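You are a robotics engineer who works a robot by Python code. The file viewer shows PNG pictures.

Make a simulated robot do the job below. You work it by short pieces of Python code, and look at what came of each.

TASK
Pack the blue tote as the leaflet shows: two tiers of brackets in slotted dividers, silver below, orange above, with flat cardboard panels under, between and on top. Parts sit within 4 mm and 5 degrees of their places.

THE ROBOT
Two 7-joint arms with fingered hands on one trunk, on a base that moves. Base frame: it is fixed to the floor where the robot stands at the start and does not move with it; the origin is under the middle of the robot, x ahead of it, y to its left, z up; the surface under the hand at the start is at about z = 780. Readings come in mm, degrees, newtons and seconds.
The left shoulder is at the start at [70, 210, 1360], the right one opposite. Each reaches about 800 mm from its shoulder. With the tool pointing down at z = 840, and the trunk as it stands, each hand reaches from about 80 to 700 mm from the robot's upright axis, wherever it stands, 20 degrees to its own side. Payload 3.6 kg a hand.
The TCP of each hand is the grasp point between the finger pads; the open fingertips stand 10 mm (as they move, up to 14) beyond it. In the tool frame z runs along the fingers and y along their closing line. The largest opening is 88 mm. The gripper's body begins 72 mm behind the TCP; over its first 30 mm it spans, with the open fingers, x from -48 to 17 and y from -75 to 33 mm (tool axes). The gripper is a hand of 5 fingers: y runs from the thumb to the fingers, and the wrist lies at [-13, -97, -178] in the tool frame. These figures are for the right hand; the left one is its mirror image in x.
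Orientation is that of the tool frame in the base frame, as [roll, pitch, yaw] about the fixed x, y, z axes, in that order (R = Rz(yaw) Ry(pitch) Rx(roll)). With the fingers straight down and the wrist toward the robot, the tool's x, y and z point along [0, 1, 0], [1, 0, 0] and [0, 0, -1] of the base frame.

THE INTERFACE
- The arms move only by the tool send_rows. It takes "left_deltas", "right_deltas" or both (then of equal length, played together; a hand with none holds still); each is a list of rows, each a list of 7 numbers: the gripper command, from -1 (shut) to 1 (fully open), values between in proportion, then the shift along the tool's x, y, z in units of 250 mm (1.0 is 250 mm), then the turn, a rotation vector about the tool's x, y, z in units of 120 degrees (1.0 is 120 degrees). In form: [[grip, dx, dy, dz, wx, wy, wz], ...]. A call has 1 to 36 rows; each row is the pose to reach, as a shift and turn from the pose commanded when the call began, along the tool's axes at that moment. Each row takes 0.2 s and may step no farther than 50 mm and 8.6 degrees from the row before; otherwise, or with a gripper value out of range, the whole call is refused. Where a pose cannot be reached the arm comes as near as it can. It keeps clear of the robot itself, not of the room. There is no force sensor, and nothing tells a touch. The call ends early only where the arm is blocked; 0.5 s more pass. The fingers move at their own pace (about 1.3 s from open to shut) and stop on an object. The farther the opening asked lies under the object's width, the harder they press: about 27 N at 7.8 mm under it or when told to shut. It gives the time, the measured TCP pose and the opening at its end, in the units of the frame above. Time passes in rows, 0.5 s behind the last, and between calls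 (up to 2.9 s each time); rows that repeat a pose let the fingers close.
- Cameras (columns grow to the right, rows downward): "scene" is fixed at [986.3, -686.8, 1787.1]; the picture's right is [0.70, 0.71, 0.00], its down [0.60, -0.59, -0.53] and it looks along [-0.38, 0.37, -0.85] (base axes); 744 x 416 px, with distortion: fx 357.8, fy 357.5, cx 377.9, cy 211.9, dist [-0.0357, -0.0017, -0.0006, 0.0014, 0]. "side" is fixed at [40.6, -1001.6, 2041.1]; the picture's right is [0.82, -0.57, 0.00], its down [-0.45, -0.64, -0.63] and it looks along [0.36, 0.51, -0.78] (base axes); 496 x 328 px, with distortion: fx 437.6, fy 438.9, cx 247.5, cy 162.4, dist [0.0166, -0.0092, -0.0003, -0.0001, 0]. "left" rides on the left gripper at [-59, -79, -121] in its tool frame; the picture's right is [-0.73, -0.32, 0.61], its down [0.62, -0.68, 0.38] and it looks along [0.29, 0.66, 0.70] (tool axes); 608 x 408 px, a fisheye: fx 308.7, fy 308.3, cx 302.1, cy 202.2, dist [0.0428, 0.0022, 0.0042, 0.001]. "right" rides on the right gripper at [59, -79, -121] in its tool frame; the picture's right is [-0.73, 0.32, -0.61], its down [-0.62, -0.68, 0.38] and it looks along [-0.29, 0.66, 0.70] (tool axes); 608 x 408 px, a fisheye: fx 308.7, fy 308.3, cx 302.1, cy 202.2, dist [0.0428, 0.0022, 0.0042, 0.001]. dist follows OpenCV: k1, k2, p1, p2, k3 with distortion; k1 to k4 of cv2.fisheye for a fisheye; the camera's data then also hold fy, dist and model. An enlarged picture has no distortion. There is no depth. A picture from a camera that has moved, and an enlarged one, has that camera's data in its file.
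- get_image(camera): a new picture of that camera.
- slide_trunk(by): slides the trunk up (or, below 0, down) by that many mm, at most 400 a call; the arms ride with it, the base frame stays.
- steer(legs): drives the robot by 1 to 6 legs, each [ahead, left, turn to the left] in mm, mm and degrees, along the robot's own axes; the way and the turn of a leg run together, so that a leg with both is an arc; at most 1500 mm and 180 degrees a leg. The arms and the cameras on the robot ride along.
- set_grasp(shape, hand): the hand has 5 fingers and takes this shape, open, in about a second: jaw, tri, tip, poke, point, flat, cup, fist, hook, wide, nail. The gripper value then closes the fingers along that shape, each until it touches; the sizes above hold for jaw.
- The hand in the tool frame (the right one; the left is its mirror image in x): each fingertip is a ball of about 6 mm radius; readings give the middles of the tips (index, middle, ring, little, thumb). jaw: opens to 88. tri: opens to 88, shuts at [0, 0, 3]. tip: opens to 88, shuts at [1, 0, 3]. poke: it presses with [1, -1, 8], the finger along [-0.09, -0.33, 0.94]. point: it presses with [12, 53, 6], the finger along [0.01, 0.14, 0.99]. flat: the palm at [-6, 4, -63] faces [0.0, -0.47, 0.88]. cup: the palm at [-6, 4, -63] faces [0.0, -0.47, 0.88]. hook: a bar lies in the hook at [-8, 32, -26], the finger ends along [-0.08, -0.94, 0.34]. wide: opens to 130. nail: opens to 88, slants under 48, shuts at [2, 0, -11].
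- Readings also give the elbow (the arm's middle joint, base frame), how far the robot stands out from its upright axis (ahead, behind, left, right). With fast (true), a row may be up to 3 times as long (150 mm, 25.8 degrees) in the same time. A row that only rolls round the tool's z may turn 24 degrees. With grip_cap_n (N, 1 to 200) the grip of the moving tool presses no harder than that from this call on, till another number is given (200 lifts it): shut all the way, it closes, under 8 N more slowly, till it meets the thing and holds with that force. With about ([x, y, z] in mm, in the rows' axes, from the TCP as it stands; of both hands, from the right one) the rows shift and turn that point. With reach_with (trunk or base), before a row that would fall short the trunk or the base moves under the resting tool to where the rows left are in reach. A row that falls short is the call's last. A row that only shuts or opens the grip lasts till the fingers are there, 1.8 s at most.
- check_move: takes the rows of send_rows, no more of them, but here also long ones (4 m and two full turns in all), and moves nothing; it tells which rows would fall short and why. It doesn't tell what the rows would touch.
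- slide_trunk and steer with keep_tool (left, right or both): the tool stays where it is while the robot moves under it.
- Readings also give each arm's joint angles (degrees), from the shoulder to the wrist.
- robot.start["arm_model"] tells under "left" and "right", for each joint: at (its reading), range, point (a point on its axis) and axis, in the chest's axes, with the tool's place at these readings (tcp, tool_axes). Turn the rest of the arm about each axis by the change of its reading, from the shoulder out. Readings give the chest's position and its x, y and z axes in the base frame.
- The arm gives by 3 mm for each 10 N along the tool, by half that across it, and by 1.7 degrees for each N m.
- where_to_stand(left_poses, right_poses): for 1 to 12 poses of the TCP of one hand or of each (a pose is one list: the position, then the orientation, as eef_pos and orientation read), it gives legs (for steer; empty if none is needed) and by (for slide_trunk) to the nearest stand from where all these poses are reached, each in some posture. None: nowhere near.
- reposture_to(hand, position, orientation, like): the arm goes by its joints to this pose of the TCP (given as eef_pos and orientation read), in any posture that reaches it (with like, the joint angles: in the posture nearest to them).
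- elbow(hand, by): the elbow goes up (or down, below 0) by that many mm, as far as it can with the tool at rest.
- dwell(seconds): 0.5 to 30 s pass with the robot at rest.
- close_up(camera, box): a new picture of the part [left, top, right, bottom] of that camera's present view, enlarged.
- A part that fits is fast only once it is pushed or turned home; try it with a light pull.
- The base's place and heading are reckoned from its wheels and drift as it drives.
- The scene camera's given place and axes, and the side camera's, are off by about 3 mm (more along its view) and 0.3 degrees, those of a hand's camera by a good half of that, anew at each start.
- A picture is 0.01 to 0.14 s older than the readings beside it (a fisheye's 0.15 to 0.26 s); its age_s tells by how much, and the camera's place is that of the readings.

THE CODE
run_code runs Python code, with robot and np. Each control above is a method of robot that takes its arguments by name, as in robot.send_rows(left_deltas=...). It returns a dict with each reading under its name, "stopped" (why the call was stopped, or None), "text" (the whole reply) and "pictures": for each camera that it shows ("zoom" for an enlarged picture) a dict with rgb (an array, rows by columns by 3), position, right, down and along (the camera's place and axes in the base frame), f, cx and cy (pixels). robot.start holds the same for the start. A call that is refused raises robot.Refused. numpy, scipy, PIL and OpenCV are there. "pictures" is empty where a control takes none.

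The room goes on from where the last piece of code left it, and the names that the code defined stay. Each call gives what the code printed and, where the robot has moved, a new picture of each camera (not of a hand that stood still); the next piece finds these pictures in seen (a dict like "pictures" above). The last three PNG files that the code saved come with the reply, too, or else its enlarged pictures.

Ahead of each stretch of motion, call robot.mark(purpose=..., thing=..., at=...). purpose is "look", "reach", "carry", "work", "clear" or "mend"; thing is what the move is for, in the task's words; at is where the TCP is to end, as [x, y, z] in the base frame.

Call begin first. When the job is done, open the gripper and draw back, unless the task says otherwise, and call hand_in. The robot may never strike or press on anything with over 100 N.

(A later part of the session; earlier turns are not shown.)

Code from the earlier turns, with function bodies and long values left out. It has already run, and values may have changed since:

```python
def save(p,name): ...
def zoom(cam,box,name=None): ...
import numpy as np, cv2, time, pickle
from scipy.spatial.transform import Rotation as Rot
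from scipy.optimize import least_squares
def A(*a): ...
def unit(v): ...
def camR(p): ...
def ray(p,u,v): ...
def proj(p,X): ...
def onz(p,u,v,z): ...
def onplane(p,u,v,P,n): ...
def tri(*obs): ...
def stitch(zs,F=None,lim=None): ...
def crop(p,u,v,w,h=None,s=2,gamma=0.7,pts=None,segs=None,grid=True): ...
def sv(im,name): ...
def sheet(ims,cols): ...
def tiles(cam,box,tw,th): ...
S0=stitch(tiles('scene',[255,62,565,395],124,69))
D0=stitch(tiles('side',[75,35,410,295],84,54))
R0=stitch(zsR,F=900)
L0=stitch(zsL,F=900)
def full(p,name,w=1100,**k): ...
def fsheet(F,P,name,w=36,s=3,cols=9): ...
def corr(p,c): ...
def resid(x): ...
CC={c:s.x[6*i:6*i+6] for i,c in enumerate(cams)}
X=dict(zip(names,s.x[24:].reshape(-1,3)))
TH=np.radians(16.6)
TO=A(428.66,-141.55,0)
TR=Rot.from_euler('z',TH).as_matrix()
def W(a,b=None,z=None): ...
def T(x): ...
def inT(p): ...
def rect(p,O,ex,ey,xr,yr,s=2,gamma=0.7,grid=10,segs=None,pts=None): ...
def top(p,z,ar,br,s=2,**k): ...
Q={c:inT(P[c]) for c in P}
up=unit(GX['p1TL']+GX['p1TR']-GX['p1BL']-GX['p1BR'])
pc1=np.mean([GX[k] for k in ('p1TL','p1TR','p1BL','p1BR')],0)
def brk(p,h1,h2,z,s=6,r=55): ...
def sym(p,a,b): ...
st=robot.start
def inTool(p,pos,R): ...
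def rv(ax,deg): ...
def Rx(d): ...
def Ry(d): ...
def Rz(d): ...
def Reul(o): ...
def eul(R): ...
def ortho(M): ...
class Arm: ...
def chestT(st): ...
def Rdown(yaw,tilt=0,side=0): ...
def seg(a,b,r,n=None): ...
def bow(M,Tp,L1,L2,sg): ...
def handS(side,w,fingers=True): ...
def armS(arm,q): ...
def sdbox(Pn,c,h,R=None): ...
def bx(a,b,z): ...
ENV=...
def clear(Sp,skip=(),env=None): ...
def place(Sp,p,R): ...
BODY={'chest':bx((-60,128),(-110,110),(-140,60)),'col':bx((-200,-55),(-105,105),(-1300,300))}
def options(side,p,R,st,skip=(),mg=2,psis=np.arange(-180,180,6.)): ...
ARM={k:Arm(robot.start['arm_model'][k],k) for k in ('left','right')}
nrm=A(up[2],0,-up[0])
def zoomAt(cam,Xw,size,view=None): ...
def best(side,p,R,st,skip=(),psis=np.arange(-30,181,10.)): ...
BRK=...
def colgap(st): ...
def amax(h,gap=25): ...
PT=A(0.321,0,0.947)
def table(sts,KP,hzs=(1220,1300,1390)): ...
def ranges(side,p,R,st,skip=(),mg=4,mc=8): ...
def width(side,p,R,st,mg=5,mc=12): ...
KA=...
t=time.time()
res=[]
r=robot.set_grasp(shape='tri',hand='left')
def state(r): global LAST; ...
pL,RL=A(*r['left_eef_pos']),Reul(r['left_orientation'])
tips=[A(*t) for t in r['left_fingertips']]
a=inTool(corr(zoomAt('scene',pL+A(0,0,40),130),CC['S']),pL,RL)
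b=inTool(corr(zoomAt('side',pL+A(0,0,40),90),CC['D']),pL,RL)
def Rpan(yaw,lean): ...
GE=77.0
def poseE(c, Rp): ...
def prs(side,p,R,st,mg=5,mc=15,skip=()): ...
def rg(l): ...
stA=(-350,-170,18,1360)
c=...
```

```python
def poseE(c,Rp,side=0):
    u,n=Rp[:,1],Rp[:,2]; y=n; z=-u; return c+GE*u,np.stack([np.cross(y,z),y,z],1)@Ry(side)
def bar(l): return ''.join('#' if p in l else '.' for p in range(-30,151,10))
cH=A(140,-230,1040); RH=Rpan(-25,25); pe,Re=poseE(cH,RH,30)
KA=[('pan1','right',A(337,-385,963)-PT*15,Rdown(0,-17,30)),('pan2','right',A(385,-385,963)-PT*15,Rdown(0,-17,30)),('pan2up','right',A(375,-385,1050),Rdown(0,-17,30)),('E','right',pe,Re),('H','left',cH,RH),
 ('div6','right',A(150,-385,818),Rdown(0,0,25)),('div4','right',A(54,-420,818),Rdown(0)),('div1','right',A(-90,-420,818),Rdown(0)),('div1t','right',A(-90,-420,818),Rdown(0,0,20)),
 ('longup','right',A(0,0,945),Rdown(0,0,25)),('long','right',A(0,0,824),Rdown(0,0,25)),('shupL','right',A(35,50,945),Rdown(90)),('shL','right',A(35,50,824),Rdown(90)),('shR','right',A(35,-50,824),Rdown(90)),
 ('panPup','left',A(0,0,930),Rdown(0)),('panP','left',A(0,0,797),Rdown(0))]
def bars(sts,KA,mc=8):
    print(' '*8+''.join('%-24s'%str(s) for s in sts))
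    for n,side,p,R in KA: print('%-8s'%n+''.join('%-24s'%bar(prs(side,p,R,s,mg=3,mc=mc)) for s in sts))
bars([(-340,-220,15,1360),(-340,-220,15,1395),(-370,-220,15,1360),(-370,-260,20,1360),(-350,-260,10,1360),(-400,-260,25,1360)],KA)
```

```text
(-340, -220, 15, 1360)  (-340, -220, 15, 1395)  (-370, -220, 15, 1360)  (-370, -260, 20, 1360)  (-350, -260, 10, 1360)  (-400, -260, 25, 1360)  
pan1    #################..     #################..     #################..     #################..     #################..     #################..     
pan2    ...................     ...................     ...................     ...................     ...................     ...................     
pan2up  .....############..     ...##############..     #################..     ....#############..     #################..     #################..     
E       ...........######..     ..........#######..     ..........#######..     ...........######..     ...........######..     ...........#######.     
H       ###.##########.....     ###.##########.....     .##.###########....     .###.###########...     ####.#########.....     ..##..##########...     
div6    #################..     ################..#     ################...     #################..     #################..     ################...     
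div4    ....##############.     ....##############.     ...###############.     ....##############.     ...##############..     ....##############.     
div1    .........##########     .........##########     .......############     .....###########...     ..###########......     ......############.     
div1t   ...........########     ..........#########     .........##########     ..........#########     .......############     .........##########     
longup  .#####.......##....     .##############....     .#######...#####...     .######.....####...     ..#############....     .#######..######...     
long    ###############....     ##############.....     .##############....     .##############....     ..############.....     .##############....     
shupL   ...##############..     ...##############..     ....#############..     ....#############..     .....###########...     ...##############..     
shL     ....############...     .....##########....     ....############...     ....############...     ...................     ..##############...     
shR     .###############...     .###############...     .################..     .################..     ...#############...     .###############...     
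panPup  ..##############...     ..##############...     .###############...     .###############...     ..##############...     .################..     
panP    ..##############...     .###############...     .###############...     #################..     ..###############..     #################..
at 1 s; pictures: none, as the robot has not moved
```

```python
lib4=r'''
TH0,TO0=TH,TO.copy(); TR0=TR.copy()
def setT(th,to):
    global TH,TO,TR
    TH=th; TO=np.array(to,float); TR=Rot.from_euler('z',TH).as_matrix()
def inT0(p):
    q=dict(p); q['position']=(p['position']-TO0)@TR0
    for k in ('right','down','along'): q[k]=np.asarray(p[k])@TR0
    return q
KEY={'scene':'S','side':'D','left':'L','right':'R'}
def cal(z,cam):
    q=corr(z,CC[KEY[cam]]); q=inT0(q) if cam in('scene','side') else inT(q); q['cam']=cam; return q
CMD={}; GRIP={'left':1.0,'right':1.0}; LOG=[]
def state(r):
    global LAST
    LAST=r; LOG.append({k:v for k,v in r.items() if k not in('pictures','text')}); return r
def pose(h,r=None):
    r=r or LAST; return T(A(*r[h+'_eef_pos'])),TR.T@Reul(r[h+'_orientation'])
def stand(r=None):
    r=r or LAST; x,y,hd=r['robot x, y, heading']; p=T(A(x,y,0)); return (p[0],p[1],hd-np.degrees(TH),r['chest position'][2])
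def chest(r=None):
    r=r or LAST; return T(A(*r['chest position'])),TR.T@ortho(np.array(r['chest axes']).T)
def psi_of(side,q):
    a=ARM[side]; p,R,pts,ax=a.fk(q); u=unit(pts[5]-a.S); dn=unit(A(0,0,-1)+u*u[2]); e=pts[3]-a.S; e=unit(e-u*(e@u))
    return (1 if side=='left' else -1)*np.degrees(np.arctan2(u@np.cross(dn,e),dn@e))
def ypr(R):
    M=np.array([[0,1,0],[1,0,0],[0,0,-1.]]); y=R[:,1]; yaw=np.degrees(np.arctan2(y[1],y[0])); tilt=np.degrees(np.arcsin(y[2])); S=Rdown(yaw,tilt).T@R
    return A(yaw,tilt,np.degrees(np.arctan2(S[0,2],S[0,0])))
def show(r=None,hands=('left','right')):
    r=r or LAST; print('t',r['t'],'stopped',r['stopped'],'stand',np.round(stand(r),1))
    for h in hands:
        p,R=pose(h,r); q=A(*r[h+'_joint angles']); print(' ',h,p.round(1),ypr(R).round(1),'w',r[h+'_width'],'q',q.round(0),'psi %.0f'%psi_of(h,q))
def gw(w): return float(np.clip(w/44.0-1,-1,1))
def leg_to(a,b,hd):
    s=stand(); d=Rz(-s[2])@A(a-s[0],b-s[1],0); th=np.radians(hd-s[2])
    V=np.eye(2) if abs(th)<1e-4 else np.array([[np.sin(th),-(1-np.cos(th))],[1-np.cos(th),np.sin(th)]])/th
    v=np.linalg.solve(V,d[:2]); return [float(v[0]),float(v[1]),float(hd-s[2])]
def slerp(R0,R1,t): return R0@Rot.from_rotvec(Rot.from_matrix(R0.T@R1).as_rotvec()*t).as_matrix()
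def ang(R0,R1): return np.degrees(Rot.from_matrix(R0.T@R1).magnitude())
def mix(a,b,t): return (a[0]+(b[0]-a[0])*t,slerp(a[1],b[1],t),a[2]+(b[2]-a[2])*t,a[3]+(b[3]-a[3])*t)
def path(start,wps,v=42,w=7.5,acc=14,vend=None):
    """start=(p,R,grip); wps: dicts p,R,g,r (blend radius),v (mm a row on the way to it). Gives one (p,R,g) a row."""
    K=[(np.array(start[0],float),start[1],start[2],v)]; rad=[0]
    for q in wps: K.append((np.array(q['p'],float) if 'p' in q else K[-1][0],q.get('R',K[-1][1]),q.get('g',K[-1][2]),q.get('v',v))); rad.append(q.get('r',40))
    ln=[max(np.linalg.norm(K[i+1][0]-K[i][0]),ang(K[i][1],K[i+1][1])*v/w,1e-3) for i in range(len(K)-1)]
    rr=[0]+[min(rad[i],0.5*ln[i-1] if i>1 else 0.9*ln[0],0.5*ln[i] if i<len(ln)-1 else 0.9*ln[i]) for i in range(1,len(K)-1)]+[0]
    D=[]
    for i in range(len(ln)):
        a=K[i][:3]+(K[i+1][3],); b=K[i+1]; t0,t1=rr[i]/ln[i],1-rr[i+1]/ln[i]
        D+=[mix(a,b,t) for t in np.linspace(t0,t1,max(2,int(ln[i]/6)))]
        if i+1<len(ln) and rr[i+1]>0:
            s=mix(a,b,t1); e=mix(b[:3]+(K[i+2][3],),K[i+2],rr[i+1]/ln[i+1])
            D+=[mix(mix(s,b,t),mix(b,e,t),t) for t in np.linspace(0,1,14)[1:-1]]
    ds=np.array([max(np.linalg.norm(D[i+1][0]-D[i][0]),ang(D[i][1],D[i+1][1])*v/w,1e-6) for i in range(len(D)-1)])
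    vm=np.array([d[3] for d in D],float); vm[0]=min(vm[0],acc*0.5); vm[-1]=min(vm[-1],vend or acc*0.3)
    for i in range(1,len(D)): vm[i]=min(vm[i],np.sqrt(vm[i-1]**2+2*acc*ds[i-1]))
    for i in range(len(D)-2,-1,-1): vm[i]=min(vm[i],np.sqrt(vm[i+1]**2+2*acc*ds[i]))
    tt=np.r_[0,np.cumsum(2*ds/(vm[1:]+vm[:-1]))]; n=max(1,int(np.ceil(tt[-1]-0.05))); out=[]
    for t in np.linspace(0,tt[-1],n+1)[1:]:
        i=min(np.searchsorted(tt,t,side='right')-1,len(D)-2); out.append(mix(D[i],D[i+1],min(1,(t-tt[i])/(tt[i+1]-tt[i])))[:3])
    return out
def here(h,cmd=False):
    p,R=CMD[h] if cmd else pose(h); return (p,R,GRIP[h])
def torows(base,tr):
    return [[float(np.clip(g,-1,1)),*map(float,base[1].T@(p-base[0])/250),*map(float,Rot.from_matrix(base[1].T@R).as_rotvec(degrees=True)/120)] for p,R,g in tr]
def pad(trs):
    n=max(len(t) for t in trs.values()); return {h:list(t)+[t[-1]]*(n-len(t)) for h,t in trs.items()}
def chk(cmd=(),**trs):
    trs=pad(trs); n=len(next(iter(trs.values()))); idx=sorted(set(np.linspace(0,n-1,min(n,36)).round().astype(int)))
    r=robot.check_move(**{h+'_deltas':torows(here(h,h in cmd),[t[i] for i in idx]) for h,t in trs.items()})
    print('check(%d rows):'%n,' | '.join(l for l in r['text'].split('\n') if 'fingertips' not in l)); return r
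def run(cmd=(),cap=None,quiet=False,**trs):
    trs=pad(trs); n=len(next(iter(trs.values()))); base={h:here(h,h in cmd) for h in trs}; k=int(np.ceil(n/36)); cuts=np.linspace(0,n,k+1).round().astype(int)
    for i0,i1 in zip(cuts[:-1],cuts[1:]):
        kw={h+'_deltas':torows(base[h],t[i0:i1]) for h,t in trs.items()}
        if cap: kw['grip_cap_n']=cap
        r=state(robot.send_rows(**kw))
        for h,t in trs.items(): base[h]=t[i1-1]; CMD[h]=t[i1-1][:2]; GRIP[h]=t[i1-1][2]
        if r['stopped']: print('STOPPED',r['text']); break
    if not quiet:
        show(r,tuple(trs))
        for h in trs: p,R=pose(h); print('   err',(p-CMD[h][0]).round(1),Rot.from_matrix(R@CMD[h][1].T).as_rotvec(degrees=True).round(2))
    return r
def mark(purpose,thing,at): robot.mark(purpose=purpose,thing=thing,at=[float(x) for x in W(at)])
'''
open('lib4.py','w').write(lib4); exec(lib4)
state(LAST); show()
lg=leg_to(-345,-235,15); print(lg)
mark('reach','first cardboard panel',A(332,-385,949))
r=state(robot.slide_trunk(by=35)); show()
r=state(robot.steer(legs=[lg])); show(); print(r['text'])
```

```text
t 0.9 stopped None stand [-372.9  258.3  -16.6 1360.3]
  left [ 150.4  218.9 1126.1] [-16.6  -0.1   0.1] w 86.2 q [ 78.  43. -87. 119.  44. -81.  78.] psi 85
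  right [ -68.1 -224.5 1044.3] [-16.5  -0.1   0.1] w 87.6 q [-26.  88.  -0. 122.  42. -42.  53.] psi 102
[35.25184105716465, -499.11687888544657, 31.6]
t 2.0 stopped None stand [-372.9  258.3  -16.6 1395.2]
  left [ 149.5  219.5 1159.1] [-16.6  -0.1   0.1] w 86.2 q [ 78.  43. -87. 119.  43. -81.  78.] psi 85
  right [ -68.2 -224.1 1079.3] [-16.5  -0.2   0.1] w 87.6 q [-26.  87.  -1. 122.  43. -42.  53.] psi 102
t 5.4 stopped None stand [-342.1 -227.8   15.  1395.6]
  left [ 120.4   11.  1159.8] [15.  -0.1 -0. ] w 86.2 q [ 78.  43. -87. 119.  44. -81.  78.] psi 85
  right [ 168.2 -480.8 1079.7] [15.  -0.1 -0. ] w 87.6 q [-26.  87.  -1. 122.  43. -42.  53.] psi 102
t: 5.4
left_eef_pos: [540.9, -96.6, 1159.8]
left_orientation: [-179.9, 0.0, 121.6]
left_width: 86.2
left_shape: tri
left_fingertips: [[-7.2, 48.6, 2.1], [6.5, 49.7, 2.6], [21.3, -6.0, -46.2], [30.0, -7.4, -51.7], [0.0, -50.1, 1.5]]
left_joint angles: [77.7, 43.2, -86.8, 118.8, 43.5, -81.0, 78.4]
left_elbow: [221.1, 43.8, 1343.6]
right_eef_pos: [727.2, -554.3, 1079.7]
right_orientation: [-179.9, 0.0, 121.6]
right_width: 87.6
right_shape: jaw
right_fingertips: [[4.4, 48.6, 2.5], [-9.1, 50.5, 3.0], [-22.8, 49.7, 0.0], [-36.0, 48.2, -14.9], [-0.3, -49.8, 0.4]]
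right_joint angles: [-25.5, 87.4, -0.7, 121.9, 42.6, -41.6, 52.7]
right_elbow: [515.5, -854.3, 1369.5]
trunk travel left (down, up): [-931.0, 9.0]
robot x, y, heading: [165.9, -457.6, 31.6]
stands out: [573.0, 267.0, 462.0, 583.0]
chest position: [169.0, -456.6, 1395.6]
chest axes: [[0.8522, 0.5233, -0.0018], [-0.5233, 0.8522, -0.0002], [0.0015, 0.0011, 1.0]]
at 5 s; pictures: scene, right, left, side
```

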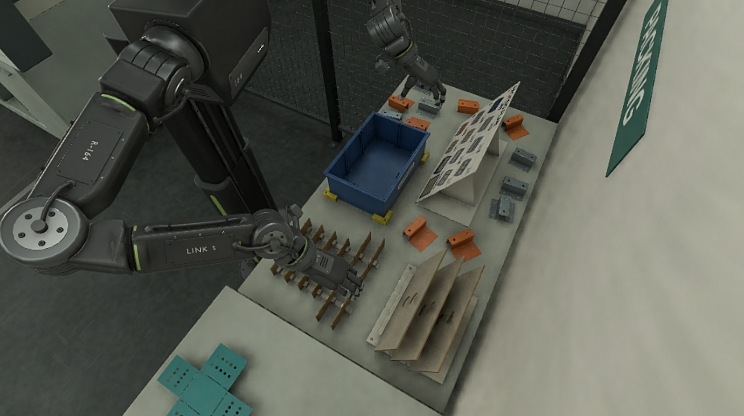

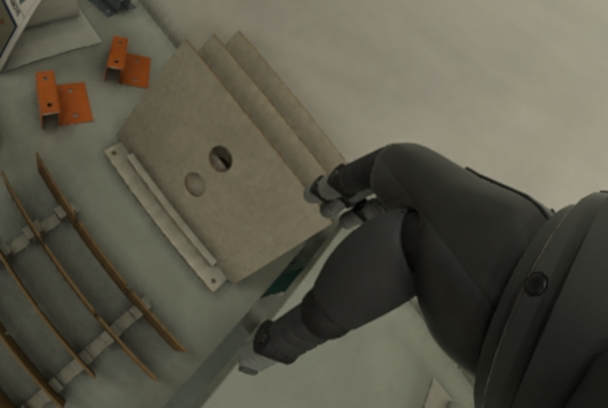

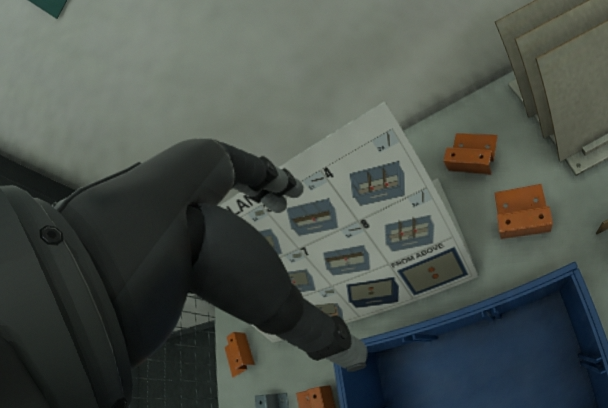

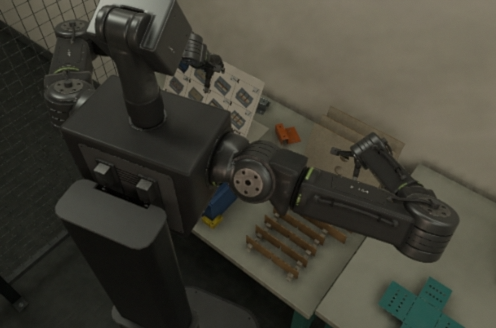

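```python
lib5=r'''
from scipy.ndimage import map_coordinates, gaussian_filter
def grab(cam,boxes=None):
    if boxes is None:
        x0=0 if cam=='right' else 208
        boxes=[[x0+i,j,x0+i+208,j+208] for i in (0,192) for j in (0,200)]
    return [zoom(cam,b) for b in boxes]
def mos(cam,boxes=None,F=800):
    m=stitch(grab(cam,boxes),F=F); m['cam']=cam; m['pose']=(A(*LAST[cam+'_eef_pos']),Reul(LAST[cam+'_orientation'])) if cam in('left','right') else None; m['w']=LAST.get(cam+'_width'); return m
def line(a,b,step=4,trim=2):
    a,b=np.asarray(a,float),np.asarray(b,float); L=np.linalg.norm(b-a); t=(b-a)/L; n=max(2,int((L-2*trim)/step))
    return np.c_[np.linspace(a+t*trim,b-t*trim,n),np.tile(t,(n,1))]
def circ(c,r,ex=(1,0,0),ey=(0,1,0),n=20):
    ex,ey=np.asarray(ex,float),np.asarray(ey,float); a=np.linspace(0,2*np.pi,n,endpoint=False)[:,None]
    return np.c_[np.asarray(c,float)+r*(np.cos(a)*ex+np.sin(a)*ey),-np.sin(a)*ex+np.cos(a)*ey]
def poly(Pn,**k): return np.vstack([line(Pn[i],Pn[(i+1)%len(Pn)],**k) for i in range(len(Pn))])
def rct(ha,hb,z,c=(0,0),**k): return poly([(c[0]-ha,c[1]-hb,z),(c[0]+ha,c[1]-hb,z),(c[0]+ha,c[1]+hb,z),(c[0]-ha,c[1]+hb,z)],**k)
def xf(E,p,R): return np.c_[E[:,:3]@R.T+p,E[:,3:]@R.T]
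def handmask(p,E,infl=4):
    """True where the camera's own hand does not hide the point"""
    if p.get('pose') is None: return np.ones(len(E),bool)
    Sp=place(handS(p['cam'],p['w'])[:-0 or None],T(p['pose'][0]),TR.T@p['pose'][1]); o=p['position']; Sp=Sp[np.linalg.norm(Sp[:,:3]-o,axis=1)>45]
    d=E[:,:3]-o; L=np.linalg.norm(d,axis=1); d=d/L[:,None]; t=np.clip(d@(Sp[:,:3]-o).T,0,L[:,None])
    dist=np.linalg.norm(o+t[...,None]*d[:,None,:]-Sp[None,:,:3],axis=2)-Sp[None,:,3]
    return dist.min(1)>infl
def prep(p):
    if '_g' not in p:
        p['_g']=[gaussian_filter(np.sqrt(p['rgb'][...,k].astype(np.float32)+4),0.8) for k in range(3)]
        p['_ok']=cv2.erode((p['rgb'].max(2)>0).astype(np.uint8),np.ones((7,7),np.uint8),borderValue=0)
    return p['_g']
def search(p,E,rng,img=None,thr=0.035):
    img=img or p; g=prep(img); H,Wd=g[0].shape; zc=(E[:,:3]-p['position'])@p['along']
    uv=proj(p,E[:,:3]); t=proj(p,E[:,:3]+0.1*E[:,3:])-uv; t/=np.linalg.norm(t,axis=1)[:,None]+1e-12; n=np.c_[-t[:,1],t[:,0]]
    ss=np.arange(-rng-1,rng+1.01,0.5); prof=0
    for k in (-1.2,0,1.2):
        q=uv[:,None,:]+ss[None,:,None]*n[:,None,:]+k*t[:,None,:]
        prof=prof+np.stack([map_coordinates(c,[q[...,1],q[...,0]],order=1,mode='nearest') for c in g],-1)/3
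    G=np.linalg.norm(prof[:,2:]-prof[:,:-2],axis=2)/np.sqrt(3); s=ss[1:-1]
    pk=np.zeros_like(G,bool); pk[:,1:-1]=(G[:,1:-1]>=G[:,:-2])&(G[:,1:-1]>G[:,2:])
    sc=np.where(pk&(G>thr),np.sqrt(G)*np.exp(-0.5*(s/(0.6*rng))**2),0); k=sc.argmax(1).clip(1,len(s)-2); i=np.arange(len(E))
    a,b,c=G[i,k-1],G[i,k],G[i,k+1]; off=s[k]+0.5*np.clip(0.5*(a-c)/np.minimum(a-2*b+c,-1e-9),-1,1)
    ok=(sc.max(1)>0)&(zc>20)&(uv[:,0]>3)&(uv[:,0]<Wd-4)&(uv[:,1]>3)&(uv[:,1]<H-4)
    ok&=img['_ok'][uv[:,1].clip(0,H-1).astype(int),uv[:,0].clip(0,Wd-1).astype(int)]>0
    return ok,uv+off[:,None]*n,n
def efit(fun,x0,sig,imgs,rngs=(12,8,5,3,2.5),quiet=False):
    """fun(x) -> list of (camera, edge points), one for each of imgs"""
    x=np.array(x0,float); x0=x.copy(); sig=np.array(sig,float)
    for rng in rngs:
        M=[]
        for (p,E),im in zip(fun(x),imgs):
            ok,tg,n=search(p,E,rng,im); ok&=handmask(p,E,2); M.append((ok,tg[ok],n[ok]))
        def res(x):
            return np.concatenate([((proj(p,E[ok,:3])-tg)*n).sum(1) for (p,E),(ok,tg,n) in zip(fun(x),M)]+[0.7*(x-x0)/sig])
        s=least_squares(res,x,loss='cauchy',f_scale=max(0.7,rng/4),x_scale=sig); x=s.x
    r=res(x)[:-len(x)]; sd=np.sqrt(np.diag(np.linalg.inv(s.jac.T@s.jac+1e-9*np.eye(len(x)))))
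    if not quiet: print('fit',x.round(2),'sd',sd.round(2),'n',[int(m[0].sum()) for m in M],'inl %.2f med %.2f'%((abs(r)<1).mean(),np.median(abs(r))))
    return x
def over(p,E,name=None,w=900,mask=True,mg=40,gamma=0.7):
    if mask: E=E[handmask(p,E,0)]
    H,Wd=p['rgb'].shape[:2]; E=E[(E[:,:3]-p['position'])@p['along']>20]; uv=proj(p,E[:,:3]); uv=uv[(uv[:,0]>0)&(uv[:,0]<Wd)&(uv[:,1]>0)&(uv[:,1]<H)]
    lo=np.maximum(uv.min(0)-mg,0); hi=np.minimum(uv.max(0)+mg,[Wd,H]); s=min(4,w/(hi-lo).max()); c=(lo+hi)/2; ww,hh=(hi-lo).astype(int)
    im=crop(p,c[0],c[1],ww,hh,s=s,gamma=gamma); u0=int(round(c[0]-ww/2)); v0=int(round(c[1]-hh/2))
    for u,v in uv: cv2.circle(im,(int(round(16*(s*(u-u0)+(s-1)/2))),int(round(16*(s*(v-v0)+(s-1)/2)))),14,(0,255,0),-1,cv2.LINE_AA,4)
    if name: sv(im,name)
    return im
def moved(p,d):
    """camera with the stand corrected by d=(da,db,dz,dyaw) about the tote's middle"""
    R=Rz(d[3]); q=dict(p); q['position']=R@p['position']+d[:3]
    for k in ('right','down','along'): q[k]=R@p[k]
    return q
def shiftT(d):
    th=TH-np.radians(d[3]); R=Rot.from_euler('z',th).as_matrix(); setT(th,TO-R@np.asarray(d[:3],float))
'''
open('lib5.py','w').write(lib5); exec(lib5)
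ZR=901.3
def e_tote(): return np.vstack([rct(100,150,ZR),rct(112,162,ZR-0.5)])
def e_panel(c,Rp): 
    E=np.vstack([rct(142,92,0,step=6),circ((0,28.2,0),16.8),circ((0,-28.2,0),16.8)]); return xf(E,c,Rp)
def e_or(a,b,an,z=780.5,flip=1):
    E=np.vstack([circ((25,0,34),4,n=12),circ((-25,0,34),4,n=12),line((-40,-13.5,34),(-40,13.5,34)),line((40,-13.5,34),(40,13.5,34)),line((-40,66.5*flip,1.5),(40,66.5*flip,1.5))])
    return xf(E,A(a,b,z),Rz(an))
E_st=np.vstack([e_tote(),e_panel(pc1,Rpan(0,18.75)),e_or(*BRK['oA'],flip=-1),e_or(*BRK['oB'],flip=-1)]+[circ(T(X[n]),4.3,n=12) if False else circ((X[n]-TO0)@TR0,4.3,n=12) for n in ('ybNR','ybFR','ybFL','prL','prR','drL','drR')]+[line((-90+48*i,-286,830.3),(-90+48*i,-484,830.3)) for i in range(6)])
mL=mos('left'); mR=mos('right')
over(cal(mL,'left'),E_st,'0.png'); over(cal(mR,'right'),E_st,'1.png');
```

```text
at 5 s; pictures: 0.png, 1.png
```

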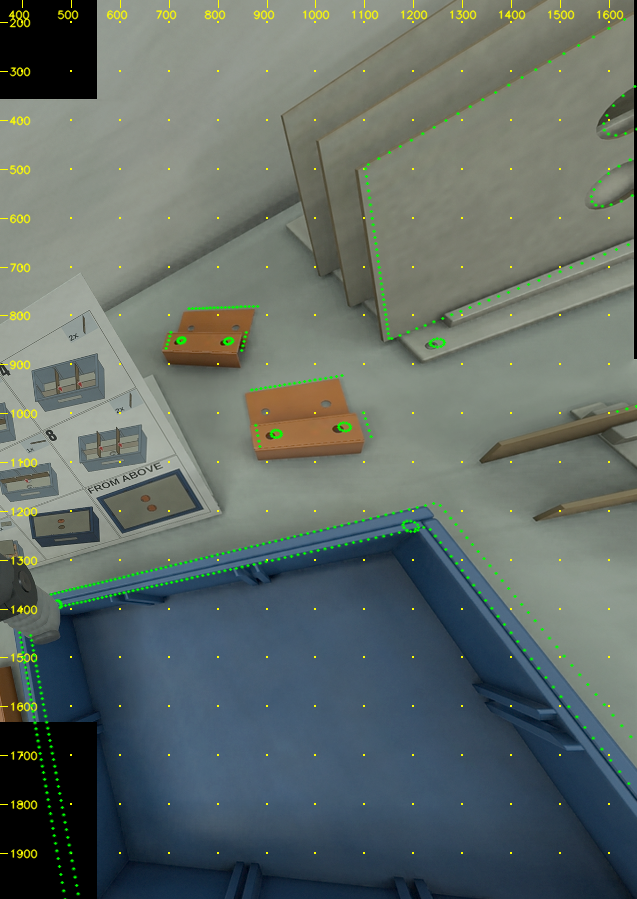

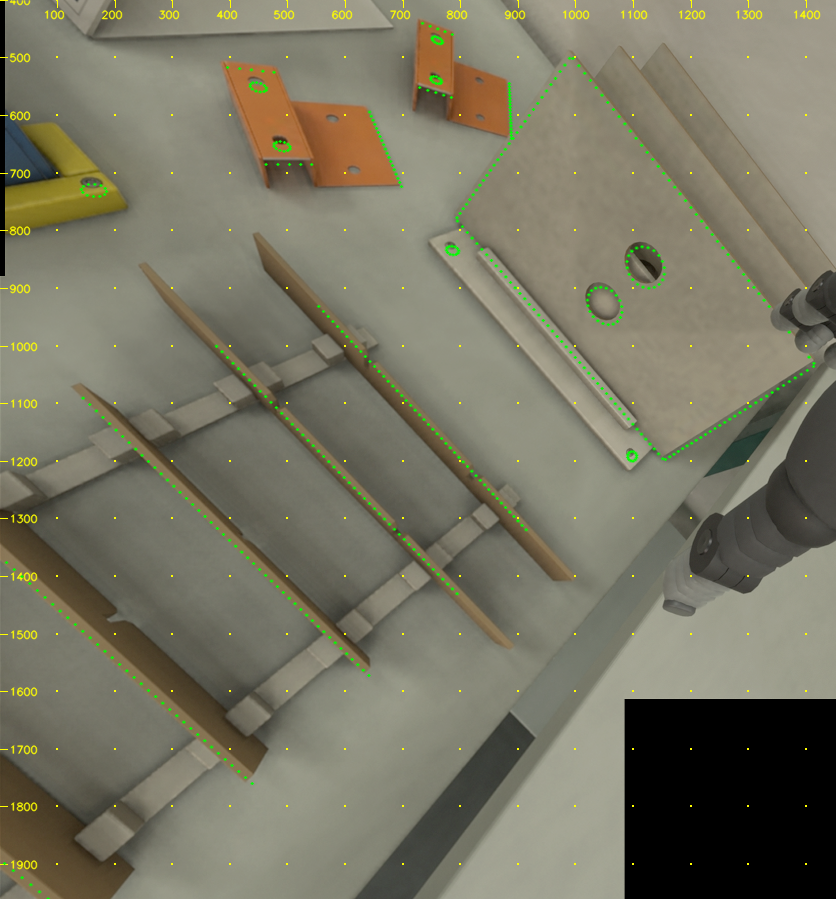

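```python
XT={n:(X[n]-TO0)@TR0 for n in X}
def boxed(p,E,boxes,eps=0.6):
    """True where none of the boxes hides the point"""
    o=p['position']; d=E[:,:3]-o; ok=np.ones(len(E),bool)
    for c,h,R in boxes:
        oo=o-c; dd=d
        if R is not None: oo=oo@R; dd=d@R
        dd=np.where(abs(dd)<1e-9,1e-9,dd); h=np.maximum(h-eps,0.3); t1=(-h-oo)/dd; t2=(h-oo)/dd; tn=np.minimum(t1,t2).max(1); tf=np.maximum(t1,t2).min(1)
        ok&=~((tn<tf)&(tn>0)&(tn<1-2.0/np.linalg.norm(d,axis=1)))
    return ok
OCC=['toteN','toteF','toteL','toteR','leaf']
def vis(p,E,extra=()): return boxed(p,E,[ENV[k] for k in OCC if k in ENV]+list(extra))&handmask(p,E,3)
def e_tote(t):
    da,db,dy,zr,zf,ha,hb=t
    E=[rct(ha,hb,zr),rct(ha,hb,zf,step=8)]
    for sa in (-1,1):
        for b in (-50,50):
            for o in (-5.5,5.5): E.append(line((sa*(ha-6),b+o,zf),(sa*(ha-6),b+o,zr-16),step=8))
        for o in (-5.5,5.5): E.append(line((o,sa*(hb-6),zf),(o,sa*(hb-6),zr-16),step=8))
    return xf(np.vstack(E[:2]),A(da,db,0),Rz(dy))
E_fix=np.vstack([e_panel(pc1,Rpan(0,18.75)),e_or(*BRK['oA'],flip=-1),e_or(*BRK['oB'],flip=-1),e_or(*BRK['oC'])]+[circ(XT[n],4.3,n=12) for n in ('ybNR','ybFR','ybFL','prL','prR','drL','drR')])
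R0['cam']='right';R0['pose']=(A(*st['right_eef_pos']),Reul(st['right_orientation']));R0['w']=87
L0['cam']='left';L0['pose']=(A(*st['left_eef_pos']),Reul(st['left_orientation']));L0['w']=87
t0=A(0,0,0,901.3,783.8,100,150)
imgs=[S0,D0,R0,L0,mL,mR]; base=[Q['S'],Q['D'],cal(R0,'right'),cal(L0,'left'),cal(mL,'left'),cal(mR,'right')]
msk=[vis(b,np.vstack([E_fix,e_tote(t0)])) for b in base]
def fun(x):
    E=np.vstack([E_fix,e_tote(x[:7])]); o=[]
    for i,b in enumerate(base):
        if i>=4: b=moved(b,A(x[7],x[8],0,x[9]))
        if i>=2: b=corr(b,x[10+6*(i-2):16+6*(i-2)])
        o.append((b,E[msk[i]]))
    return o
x=efit(fun,np.r_[t0,0,0,0,np.zeros(24)],np.r_[2,2,.5,2,2,.01,.01,6,6,1,np.tile([.5,.5,.5,.1,.1,.1],2),np.tile([1.5,1.5,1.5,.2,.2,.2],2)],imgs)
o=fun(x); sv(sheet([over(o[4][0],o[4][1],w=800),over(o[5][0],o[5][1],w=800)],2),'0.png')
sv(sheet([top(o[k][0],x[3],(60,125),(-175,175),s=4,grid=5) for k in (0,2,3,4)],1),'1.png')
```

```text
fit [  0.08  -1.24   0.03 900.93 783.57 100.55 151.81  -1.91  -5.34   0.04   1.71   2.86   2.42   0.4   -0.18   0.04  -0.05   0.58  -0.33   0.03  -0.03  -0.02
   1.29  -0.01  -1.01   0.18  -0.42  -0.04  -1.4   -0.47   1.79   0.05   0.06   0.08] sd [0.05 0.07 0.01 0.09 0.15 0.04 0.05 2.26 2.67 0.26 0.25 0.29 0.17 0.03 0.03 0.03 0.19 0.24 0.22 0.02 0.03 0.02 2.07 2.05 1.74 0.16 0.11 0.18 2.16 2.2  1.87
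 0.17 0.11 0.18] n [704, 660, 450, 358, 406, 301] inl 0.76 med 0.45
at 5 s; pictures: 0.png, 1.png
```

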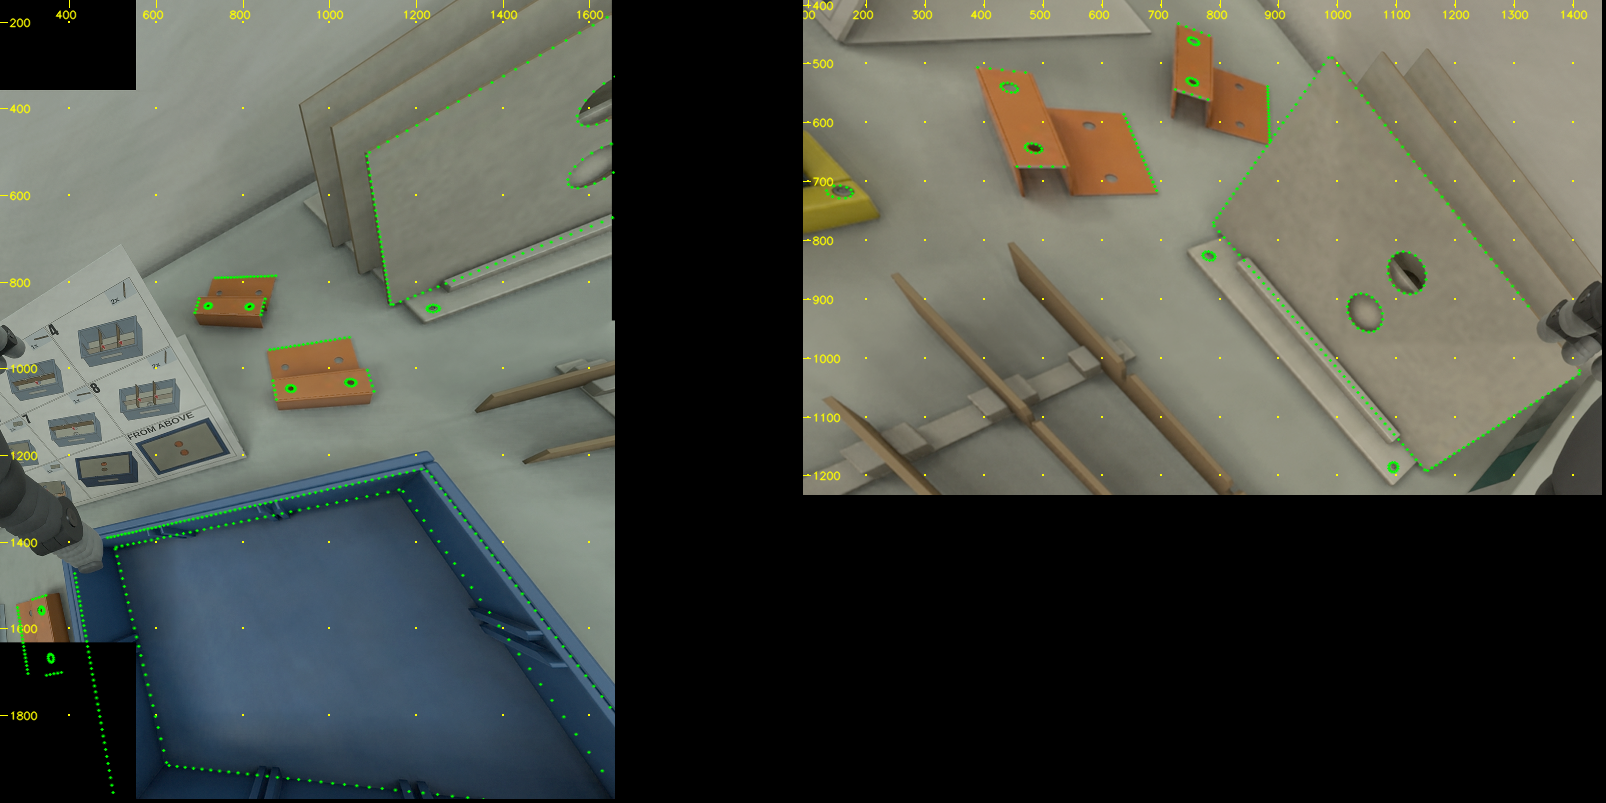

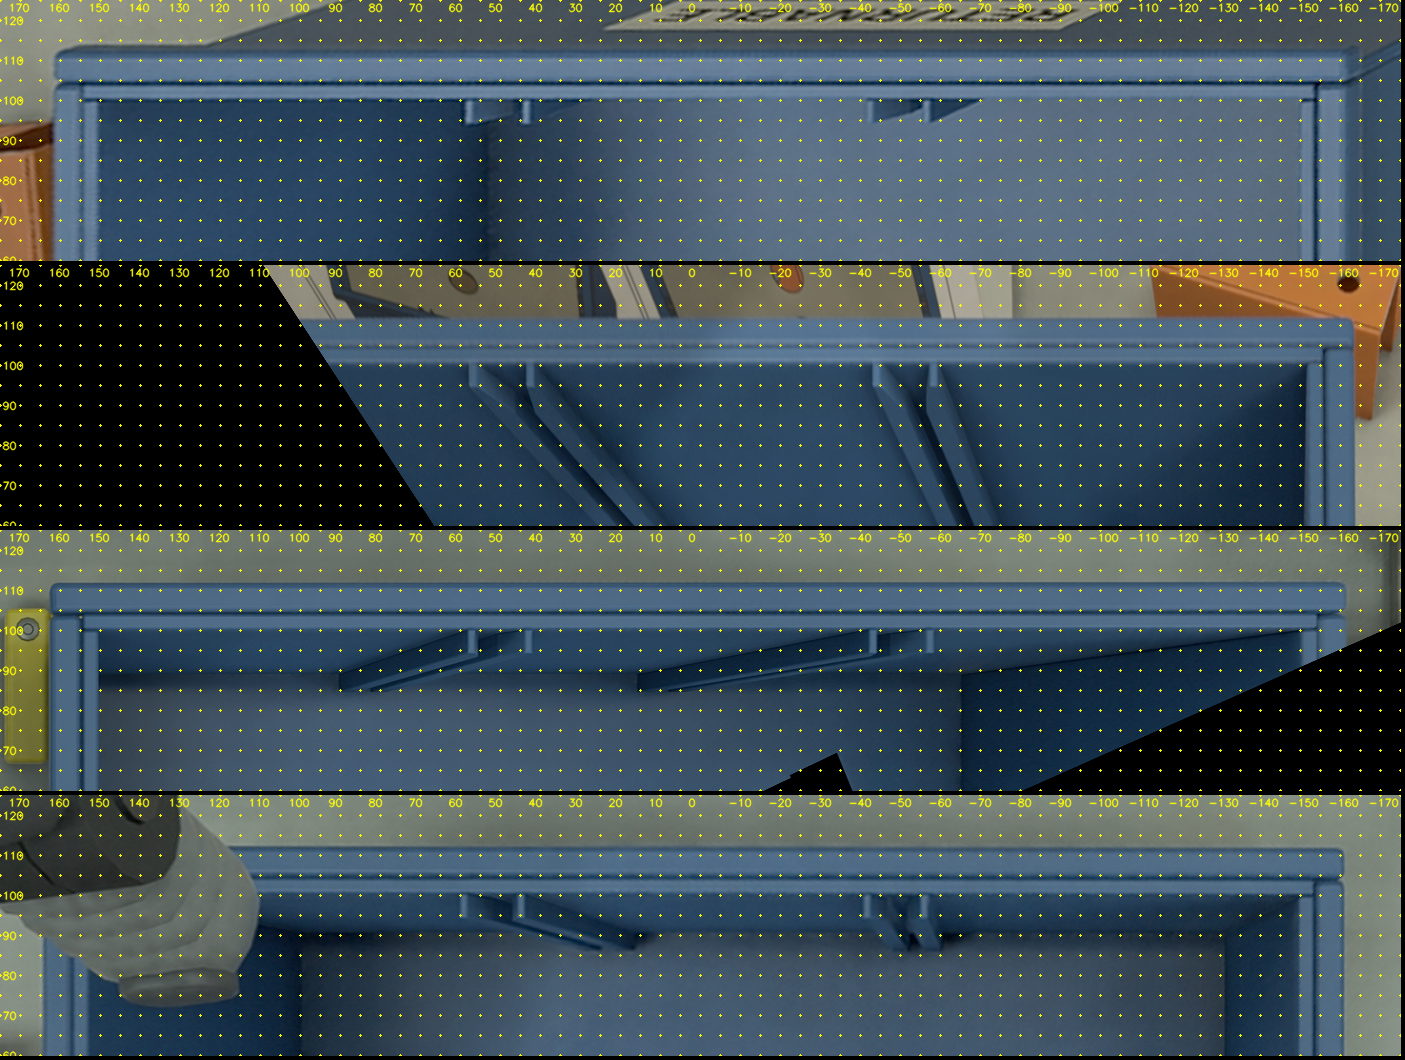

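```python
lib6=r'''
def k7(E,kind=0): return E if E.shape[1]==7 else np.c_[E,np.full(len(E),kind)]
def cat(*Es): return np.vstack([k7(E) for E in Es])
def xf(E,p,R): E=k7(E); return np.c_[E[:,:3]@R.T+p,E[:,3:6]@R.T,E[:,6]]
def search(p,E,rng,img=None,thr=0.035):
    E=k7(E); img=img or p; g=prep(img); H,Wd=g[0].shape; zc=(E[:,:3]-p['position'])@p['along']
    uv=proj(p,E[:,:3]); t=proj(p,E[:,:3]+0.1*E[:,3:6])-uv; t/=np.linalg.norm(t,axis=1)[:,None]+1e-12; n=np.c_[-t[:,1],t[:,0]]
    ss=np.arange(-rng-3,rng+3.01,0.5); prof=0
    for k in (-1.2,0,1.2):
        q=uv[:,None,:]+ss[None,:,None]*n[:,None,:]+k*t[:,None,:]
        prof=prof+np.stack([map_coordinates(c,[q[...,1],q[...,0]],order=1,mode='nearest') for c in g],-1)/3
    G=(np.linalg.norm(prof[:,2:]-prof[:,:-2],axis=2)/np.sqrt(3))[:,4:-4]; s=ss[5:-5]; m=prof.mean(2)
    V=np.maximum(np.minimum(m[:,10:],m[:,:-10])-m[:,5:-5],0)*0.25+np.maximum((m[:,10:]+m[:,:-10])/2-m[:,5:-5],0)*0.25*(np.minimum(m[:,10:],m[:,:-10])>m[:,5:-5]+0.1)
    G=np.where(E[:,6:7]==1,V,G)
    pk=np.zeros_like(G,bool); pk[:,1:-1]=(G[:,1:-1]>=G[:,:-2])&(G[:,1:-1]>G[:,2:])
    sc=np.where(pk&(G>thr),np.sqrt(G)*np.exp(-0.5*(s/(0.6*rng))**2),0); k=sc.argmax(1).clip(1,len(s)-2); i=np.arange(len(E))
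    a,b,c=G[i,k-1],G[i,k],G[i,k+1]; off=s[k]+0.5*np.clip(0.5*(a-c)/np.minimum(a-2*b+c,-1e-9),-1,1)
    ok=(sc.max(1)>0)&(zc>20)&(uv[:,0]>3)&(uv[:,0]<Wd-4)&(uv[:,1]>3)&(uv[:,1]<H-4)
    ok&=img['_ok'][np.nan_to_num(uv[:,1]).clip(0,H-1).astype(int),np.nan_to_num(uv[:,0]).clip(0,Wd-1).astype(int)]>0
    return ok,uv+off[:,None]*n,n
def boxed(p,E,boxes,eps=0.6):
    o=p['position']; d=E[:,:3]-o; ok=np.ones(len(E),bool)
    for c,h,R in boxes:
        oo=o-c; dd=d
        if R is not None: oo=oo@R; dd=d@R
        dd=np.where(abs(dd)<1e-9,1e-9,dd); h=np.maximum(h-eps,0.3); t1=(-h-oo)/dd; t2=(h-oo)/dd; tn=np.minimum(t1,t2).max(1); tf=np.maximum(t1,t2).min(1)
        ok&=~((tn<tf)&(tn>0)&(tn<1-2.0/np.linalg.norm(d,axis=1)))
    return ok
OCC=['toteN','toteF','toteL','toteR','leaf']
def vis(p,E,extra=()): return boxed(p,E,[ENV[k] for k in OCC if k in ENV]+list(extra))&handmask(p,E,3)
def e_seam(t=(0,0,0,900.6,103.6,153.6)):
    return xf(k7(rct(t[4],t[5],t[3],trim=5),1),A(t[0],t[1],0),Rz(t[2]))
def e_floor(z=783.7): return k7(rct(100,150,z,step=10))
'''
open('lib6.py','w').write(lib6); exec(lib6)
E_fix=cat(e_panel(pc1,Rpan(0,18.75)),e_or(*BRK['oA'],flip=-1),e_or(*BRK['oB'],flip=-1),e_or(*BRK['oC']),*[circ(XT[n],4.3,n=12) for n in ('ybNR','ybFR','ybFL','prL','prR','drL','drR')])
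t0=A(0,0,0,900.6,103.6,153.6,783.7)
def e_all(t): return cat(E_fix,e_seam(t[:6]),xf(e_floor(t[6]),A(t[0],t[1],0),Rz(t[2])))
msk=[vis(b,e_all(t0)) for b in base]
def fun(x):
    E=e_all(x[:7]); o=[]
    for i,b in enumerate(base):
        if i>=4: b=moved(b,A(x[7],x[8],0,x[9]))
        if i>=2: b=corr(b,x[10+6*(i-2):16+6*(i-2)])
        o.append((b,E[msk[i]]))
    return o
x=efit(fun,np.r_[t0,-2,-4,0,np.zeros(24)],np.r_[2,2,.5,2,.01,.01,1,6,6,1,np.tile([.5,.5,.5,.1,.1,.1],2),np.tile([1.5,1.5,1.5,.2,.2,.2],2)],imgs,rngs=(10,8,6,4,3,2.5))
o=fun(x)
sv(sheet([top(o[k][0],x[3],(85,120),(-175,175),s=4,grid=5) for k in (0,2,3,4)],1),'1.png')
```

```text
fit [ -0.02   0.15   0.04 901.2  104.39 154.32 784.36  -1.37  -5.21   0.1   -0.86   0.7   -0.05   0.09   0.07   0.02   0.26   0.45  -0.55   0.03  -0.08  -0.01
   1.75   0.22   0.66   0.06  -0.17  -0.14  -1.81   0.28   1.1    0.03   0.09   0.11] sd [0.04 0.06 0.01 0.09 0.04 0.05 0.13 2.12 2.51 0.26 0.23 0.26 0.15 0.03 0.02 0.03 0.18 0.24 0.21 0.02 0.03 0.02 1.91 2.02 1.52 0.16 0.11 0.18 2.14 1.94 1.79
 0.17 0.11 0.18] n [687, 624, 440, 360, 427, 299] inl 0.79 med 0.36
at 5 s; pictures: 1.png
```

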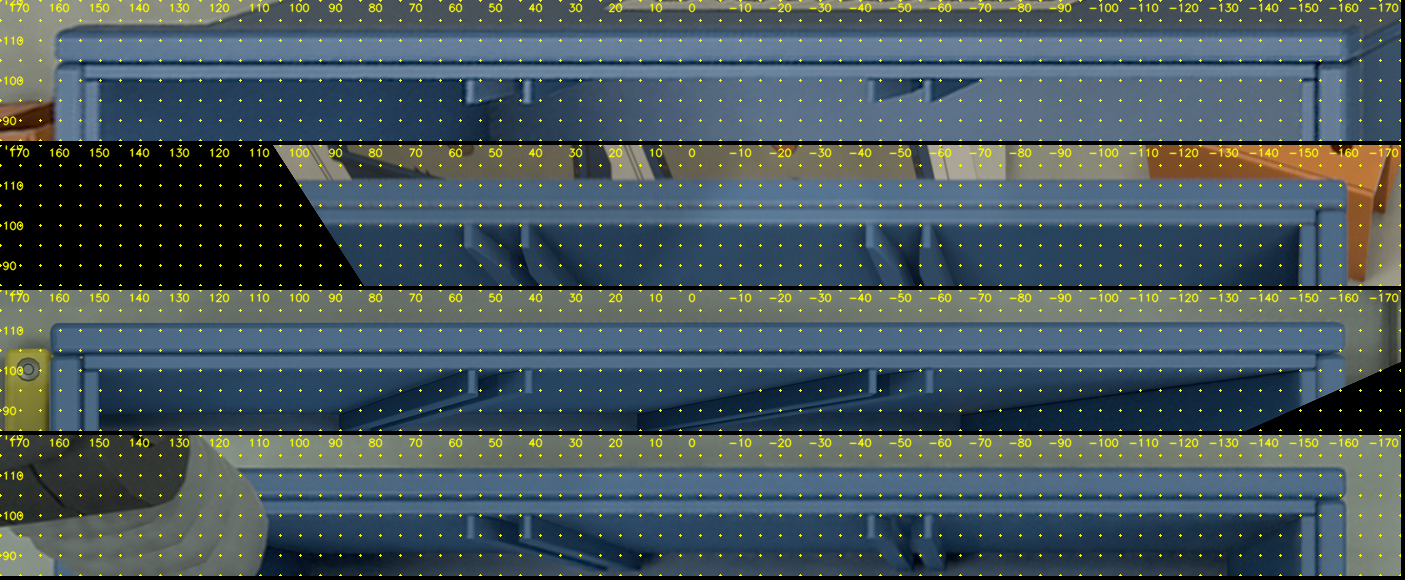

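```python
lib7=r'''
VIEWS=[]; STANDS=[(TH0,TO0.copy())]; DZ=0.0
def e_seam(): return k7(rct(104.3,154.3,901.2,trim=5),1)
def e_floor(z=784.3): return k7(rct(100,150,z,step=10))
def locate(m,E,add=True,rngs=(8,6,4,3,2.5),sig=(2,2,2,.3,.3,.3),extra=(),quiet=False):
    b=cal(m,m['cam']); E=E[vis(b,E,extra)]
    x=efit(lambda x:[(corr(b,x),E)],np.zeros(6),sig,[m],rngs,quiet=quiet); p=corr(b,x)
    if add:
        ok,tg,n=search(p,E,2.5,m); r=((proj(p,E[:,:3])-tg)*n).sum(1); ok&=abs(r)<1.2
        J=np.stack([((proj(corr(p,np.eye(6)[k]*0.01),E[ok,:3])-proj(p,E[ok,:3]))*n[ok]).sum(1)/0.01 for k in range(6)],1)
        C=np.linalg.inv(J.T@J/2.0**2+np.diag(1/A(30,30,30,5,5,5)**2))+np.diag(A(.45,.45,.45,.08,.08,.08)**2)
        VIEWS.append(dict(cam=m['cam'],st=len(STANDS)-1,p=np.array(m['position']),R=ortho(camR(m)),P=p['position'],Q=ortho(camR(p)),L=np.linalg.cholesky(np.linalg.inv(C)).T))
    return p
def newstand(): STANDS.append((TH,TO.copy()))
def recal(show_=True):
    ns=len(STANDS); x0=np.r_[CC['L'],CC['R'],STANDS[-1][1][2],np.array([[np.degrees(t),o[0],o[1]] for t,o in STANDS]).ravel()]
    def errs(x):
        o=[]
        for v in VIEWS:
            c=x[0:6] if v['cam']=='left' else x[6:12]; s=x[13+3*v['st']:16+3*v['st']]; Rs=Rz(s[0])
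            p=Rs.T@(v['p']+v['R']@c[:3]-A(s[1],s[2],x[12])); R=Rs.T@v['R']@Rot.from_rotvec(np.radians(c[3:])).as_matrix()
            o.append(np.r_[v['Q'].T@(p-v['P']),Rot.from_matrix(v['Q'].T@R).as_rotvec(degrees=True)])
        return o
    def res(x):
        s=A(1.8,1.8,2.5,.2,.2,.2)
        return np.concatenate([v['L']@e for v,e in zip(VIEWS,errs(x))]+[x[:6]/s,x[6:12]/s,[x[12]/3],(x[13:]-x0[13:])/np.tile([2,20,20],ns)])
    s=least_squares(res,x0,loss='soft_l1',f_scale=2); x=s.x; CC['L'],CC['R']=x[:6],x[6:12]; sd=np.sqrt(np.diag(np.linalg.inv(s.jac.T@s.jac)))
    for i in range(ns): STANDS[i]=(np.radians(x[13+3*i]),A(x[14+3*i],x[15+3*i],x[12]))
    old={h:(W(c[0]),TR@c[1]) for h,c in CMD.items()}; setT(*STANDS[-1])
    for h,(p,R) in old.items(): CMD[h]=(T(p),TR.T@R)
    if show_:
        print('L',x[:6].round(2),'R',x[6:12].round(2),'dz %.2f'%x[12],'stand',x[-3:].round(2),'sd',sd[:3].round(1),sd[6:9].round(1),sd[12].round(1))
        for v,e in list(zip(VIEWS,errs(x)))[-4:]: print('   ',v['cam'],v['st'],e.round(2))
'''
open('lib7.py','w').write(lib7); exec(lib7)
E0=cat(E_fix,e_seam(),e_floor())
locate(R0,E0); locate(L0,E0)
shiftT(A(-1.4,-5.2,0,0.1)); newstand()
pl=locate(mL,E0); pr=locate(mR,E0); recal(); show()
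# controller guess: least joint motion within limits
def follow(side,q0,tr,ch=None,wq=None):
    c,Rc=ch or chest(); a=ARM[side]; q=np.array(q0,float); out=[]
    for p,R,g in tr:
        pt,Rt=Rc.T@(p-c),Rc.T@R
        for it in range(25):
            P_,R_,pts,ax=a.fk(q); e=np.r_[(pt-P_)/250,Rot.from_matrix(Rt@R_.T).as_rotvec()]
            if np.linalg.norm(e)<3e-4: break
            e*=min(1,0.08/np.linalg.norm(e)); J=np.stack([np.r_[np.cross(ax[i],P_-pts[i])/250,ax[i]] for i in range(7)],1); free=np.ones(7)
            for k in range(4):
                Jf=J*free; dq=np.degrees(Jf.T@np.linalg.solve(Jf@Jf.T+1e-4*np.eye(6),e)); hit=((q+dq<a.lim[:,0])|(q+dq>a.lim[:,1]))&(free>0)
                if not hit.any(): break
                free[hit]=0
            q=np.clip(q+dq,a.lim[:,0],a.lim[:,1])
        out.append((q.copy(),np.linalg.norm(e[:3])*250,np.degrees(np.linalg.norm(e[3:]))))
    return out
def sim(side,tr,q0=None,held=None,skip=(),ch=None,every=0,hskip=()):
    ch=ch or chest(); q0=A(*LAST[side+'_joint angles']) if q0 is None else q0; o=follow(side,q0,tr,ch); rows=[]
    for (p,R,g),(q,ep,er) in zip(tr,o):
        Sa=armS(ARM[side],q); rows.append((clear(place(Sa,*ch),skip),clear(Sa[6:],env=BODY),clear(place(handS(side,(g+1)*44),p,R),skip),clear(place(held,p,R),hskip) if held is not None else (999,''),ep+er,psi_of(side,q),q))
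    f=lambda k:(lambda i:'%s@%d'%(rows[i][k],i))(int(np.argmin([r[k][0] for r in rows])))
    print(side,len(tr),'rows arm',f(0),'self',f(1),'hand',f(2),'held',f(3) if held is not None else '-','short %.1f'%max(r[4] for r in rows),'psi',[int(r[5]) for r in rows[::max(1,len(rows)//6)]],'end',rows[-1][6].round(0))
    if every:
        for i in range(0,len(rows),every): print('   ',i,tr[i][0].round(0),rows[i][:4],rows[i][6].round(0))
    return rows[-1][6]
ENV['pan1']=(pc1+2*nrm,A(2,142,92),Ry(18.75))
edge1=pc1+2*nrm+92*up; print(edge1)
Rg=Rdown(0,-17,25); pg=edge1-15*up-5*nrm
tr=path(here('right'),[dict(p=pg-45*Rg[:,2]*0+45*up,R=Rg,g=gw(26))])
sim('right',tr); chk(right=tr);
```

```text
fit [-1.04  1.17  0.27  0.14  0.09  0.06] sd [0.13 0.23 0.12 0.03 0.02 0.03] n [455] inl 0.81 med 0.27
fit [ 0.67  0.31 -0.98  0.04 -0.15  0.01] sd [0.17 0.16 0.23 0.02 0.03 0.02] n [368] inl 0.79 med 0.47
fit [ 2.07  0.41  0.46  0.07 -0.21 -0.17] sd [0.18 0.16 0.19 0.02 0.03 0.01] n [427] inl 0.74 med 0.41
fit [-1.8   0.5   1.18  0.07  0.1   0.11] sd [0.36 0.52 0.31 0.07 0.06 0.03] n [298] inl 0.73 med 0.38
L [ 1.36 -0.44 -0.5  -0.14 -0.15 -0.03] R [-0.78 -1.06 -0.45  0.08  0.15  0.24] dz 0.97 stand [  16.36  429.05 -136.01] sd [1.4 1.4 1.6] [1.3 1.4 1.7] 1.4
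    right 0 [-0.37  0.1   0.24 -0.04 -0.01  0.02]
    left 0 [ 0.69  0.34  0.59  0.04 -0.   -0.08]
    left 1 [-0.98 -0.24 -0.35 -0.01  0.05  0.08]
    right 1 [ 0.68  0.13 -0.06  0.05 -0.04 -0.05]
t 5.4 stopped None stand [-343.1 -234.4   15.2 1395.6]
  left [ 118.4    6.3 1158.8] [15.2 -0.1 -0. ] w 86.2 q [ 78.  43. -87. 119.  44. -81.  78.] psi 85
  right [ 168.2 -485.3 1078.7] [15.2 -0.1 -0. ] w 87.6 q [-26.  87.  -1. 122.  43. -42.  53.] psi 102
[ 337.19 -384.83  962.76]
right 8 rows arm (155.2, 'pan1')@7 self (176.7, 'chest')@7 hand (17.5, 'pan1')@6 held - short 0.1 psi [101, 94, 86, 78, 72, 67, 63, 61] end [ 46.  38. -44.  51.  70. -54.  23.]
check(8 rows): every row is in reach
at 5 s; pictures: scene, side
```

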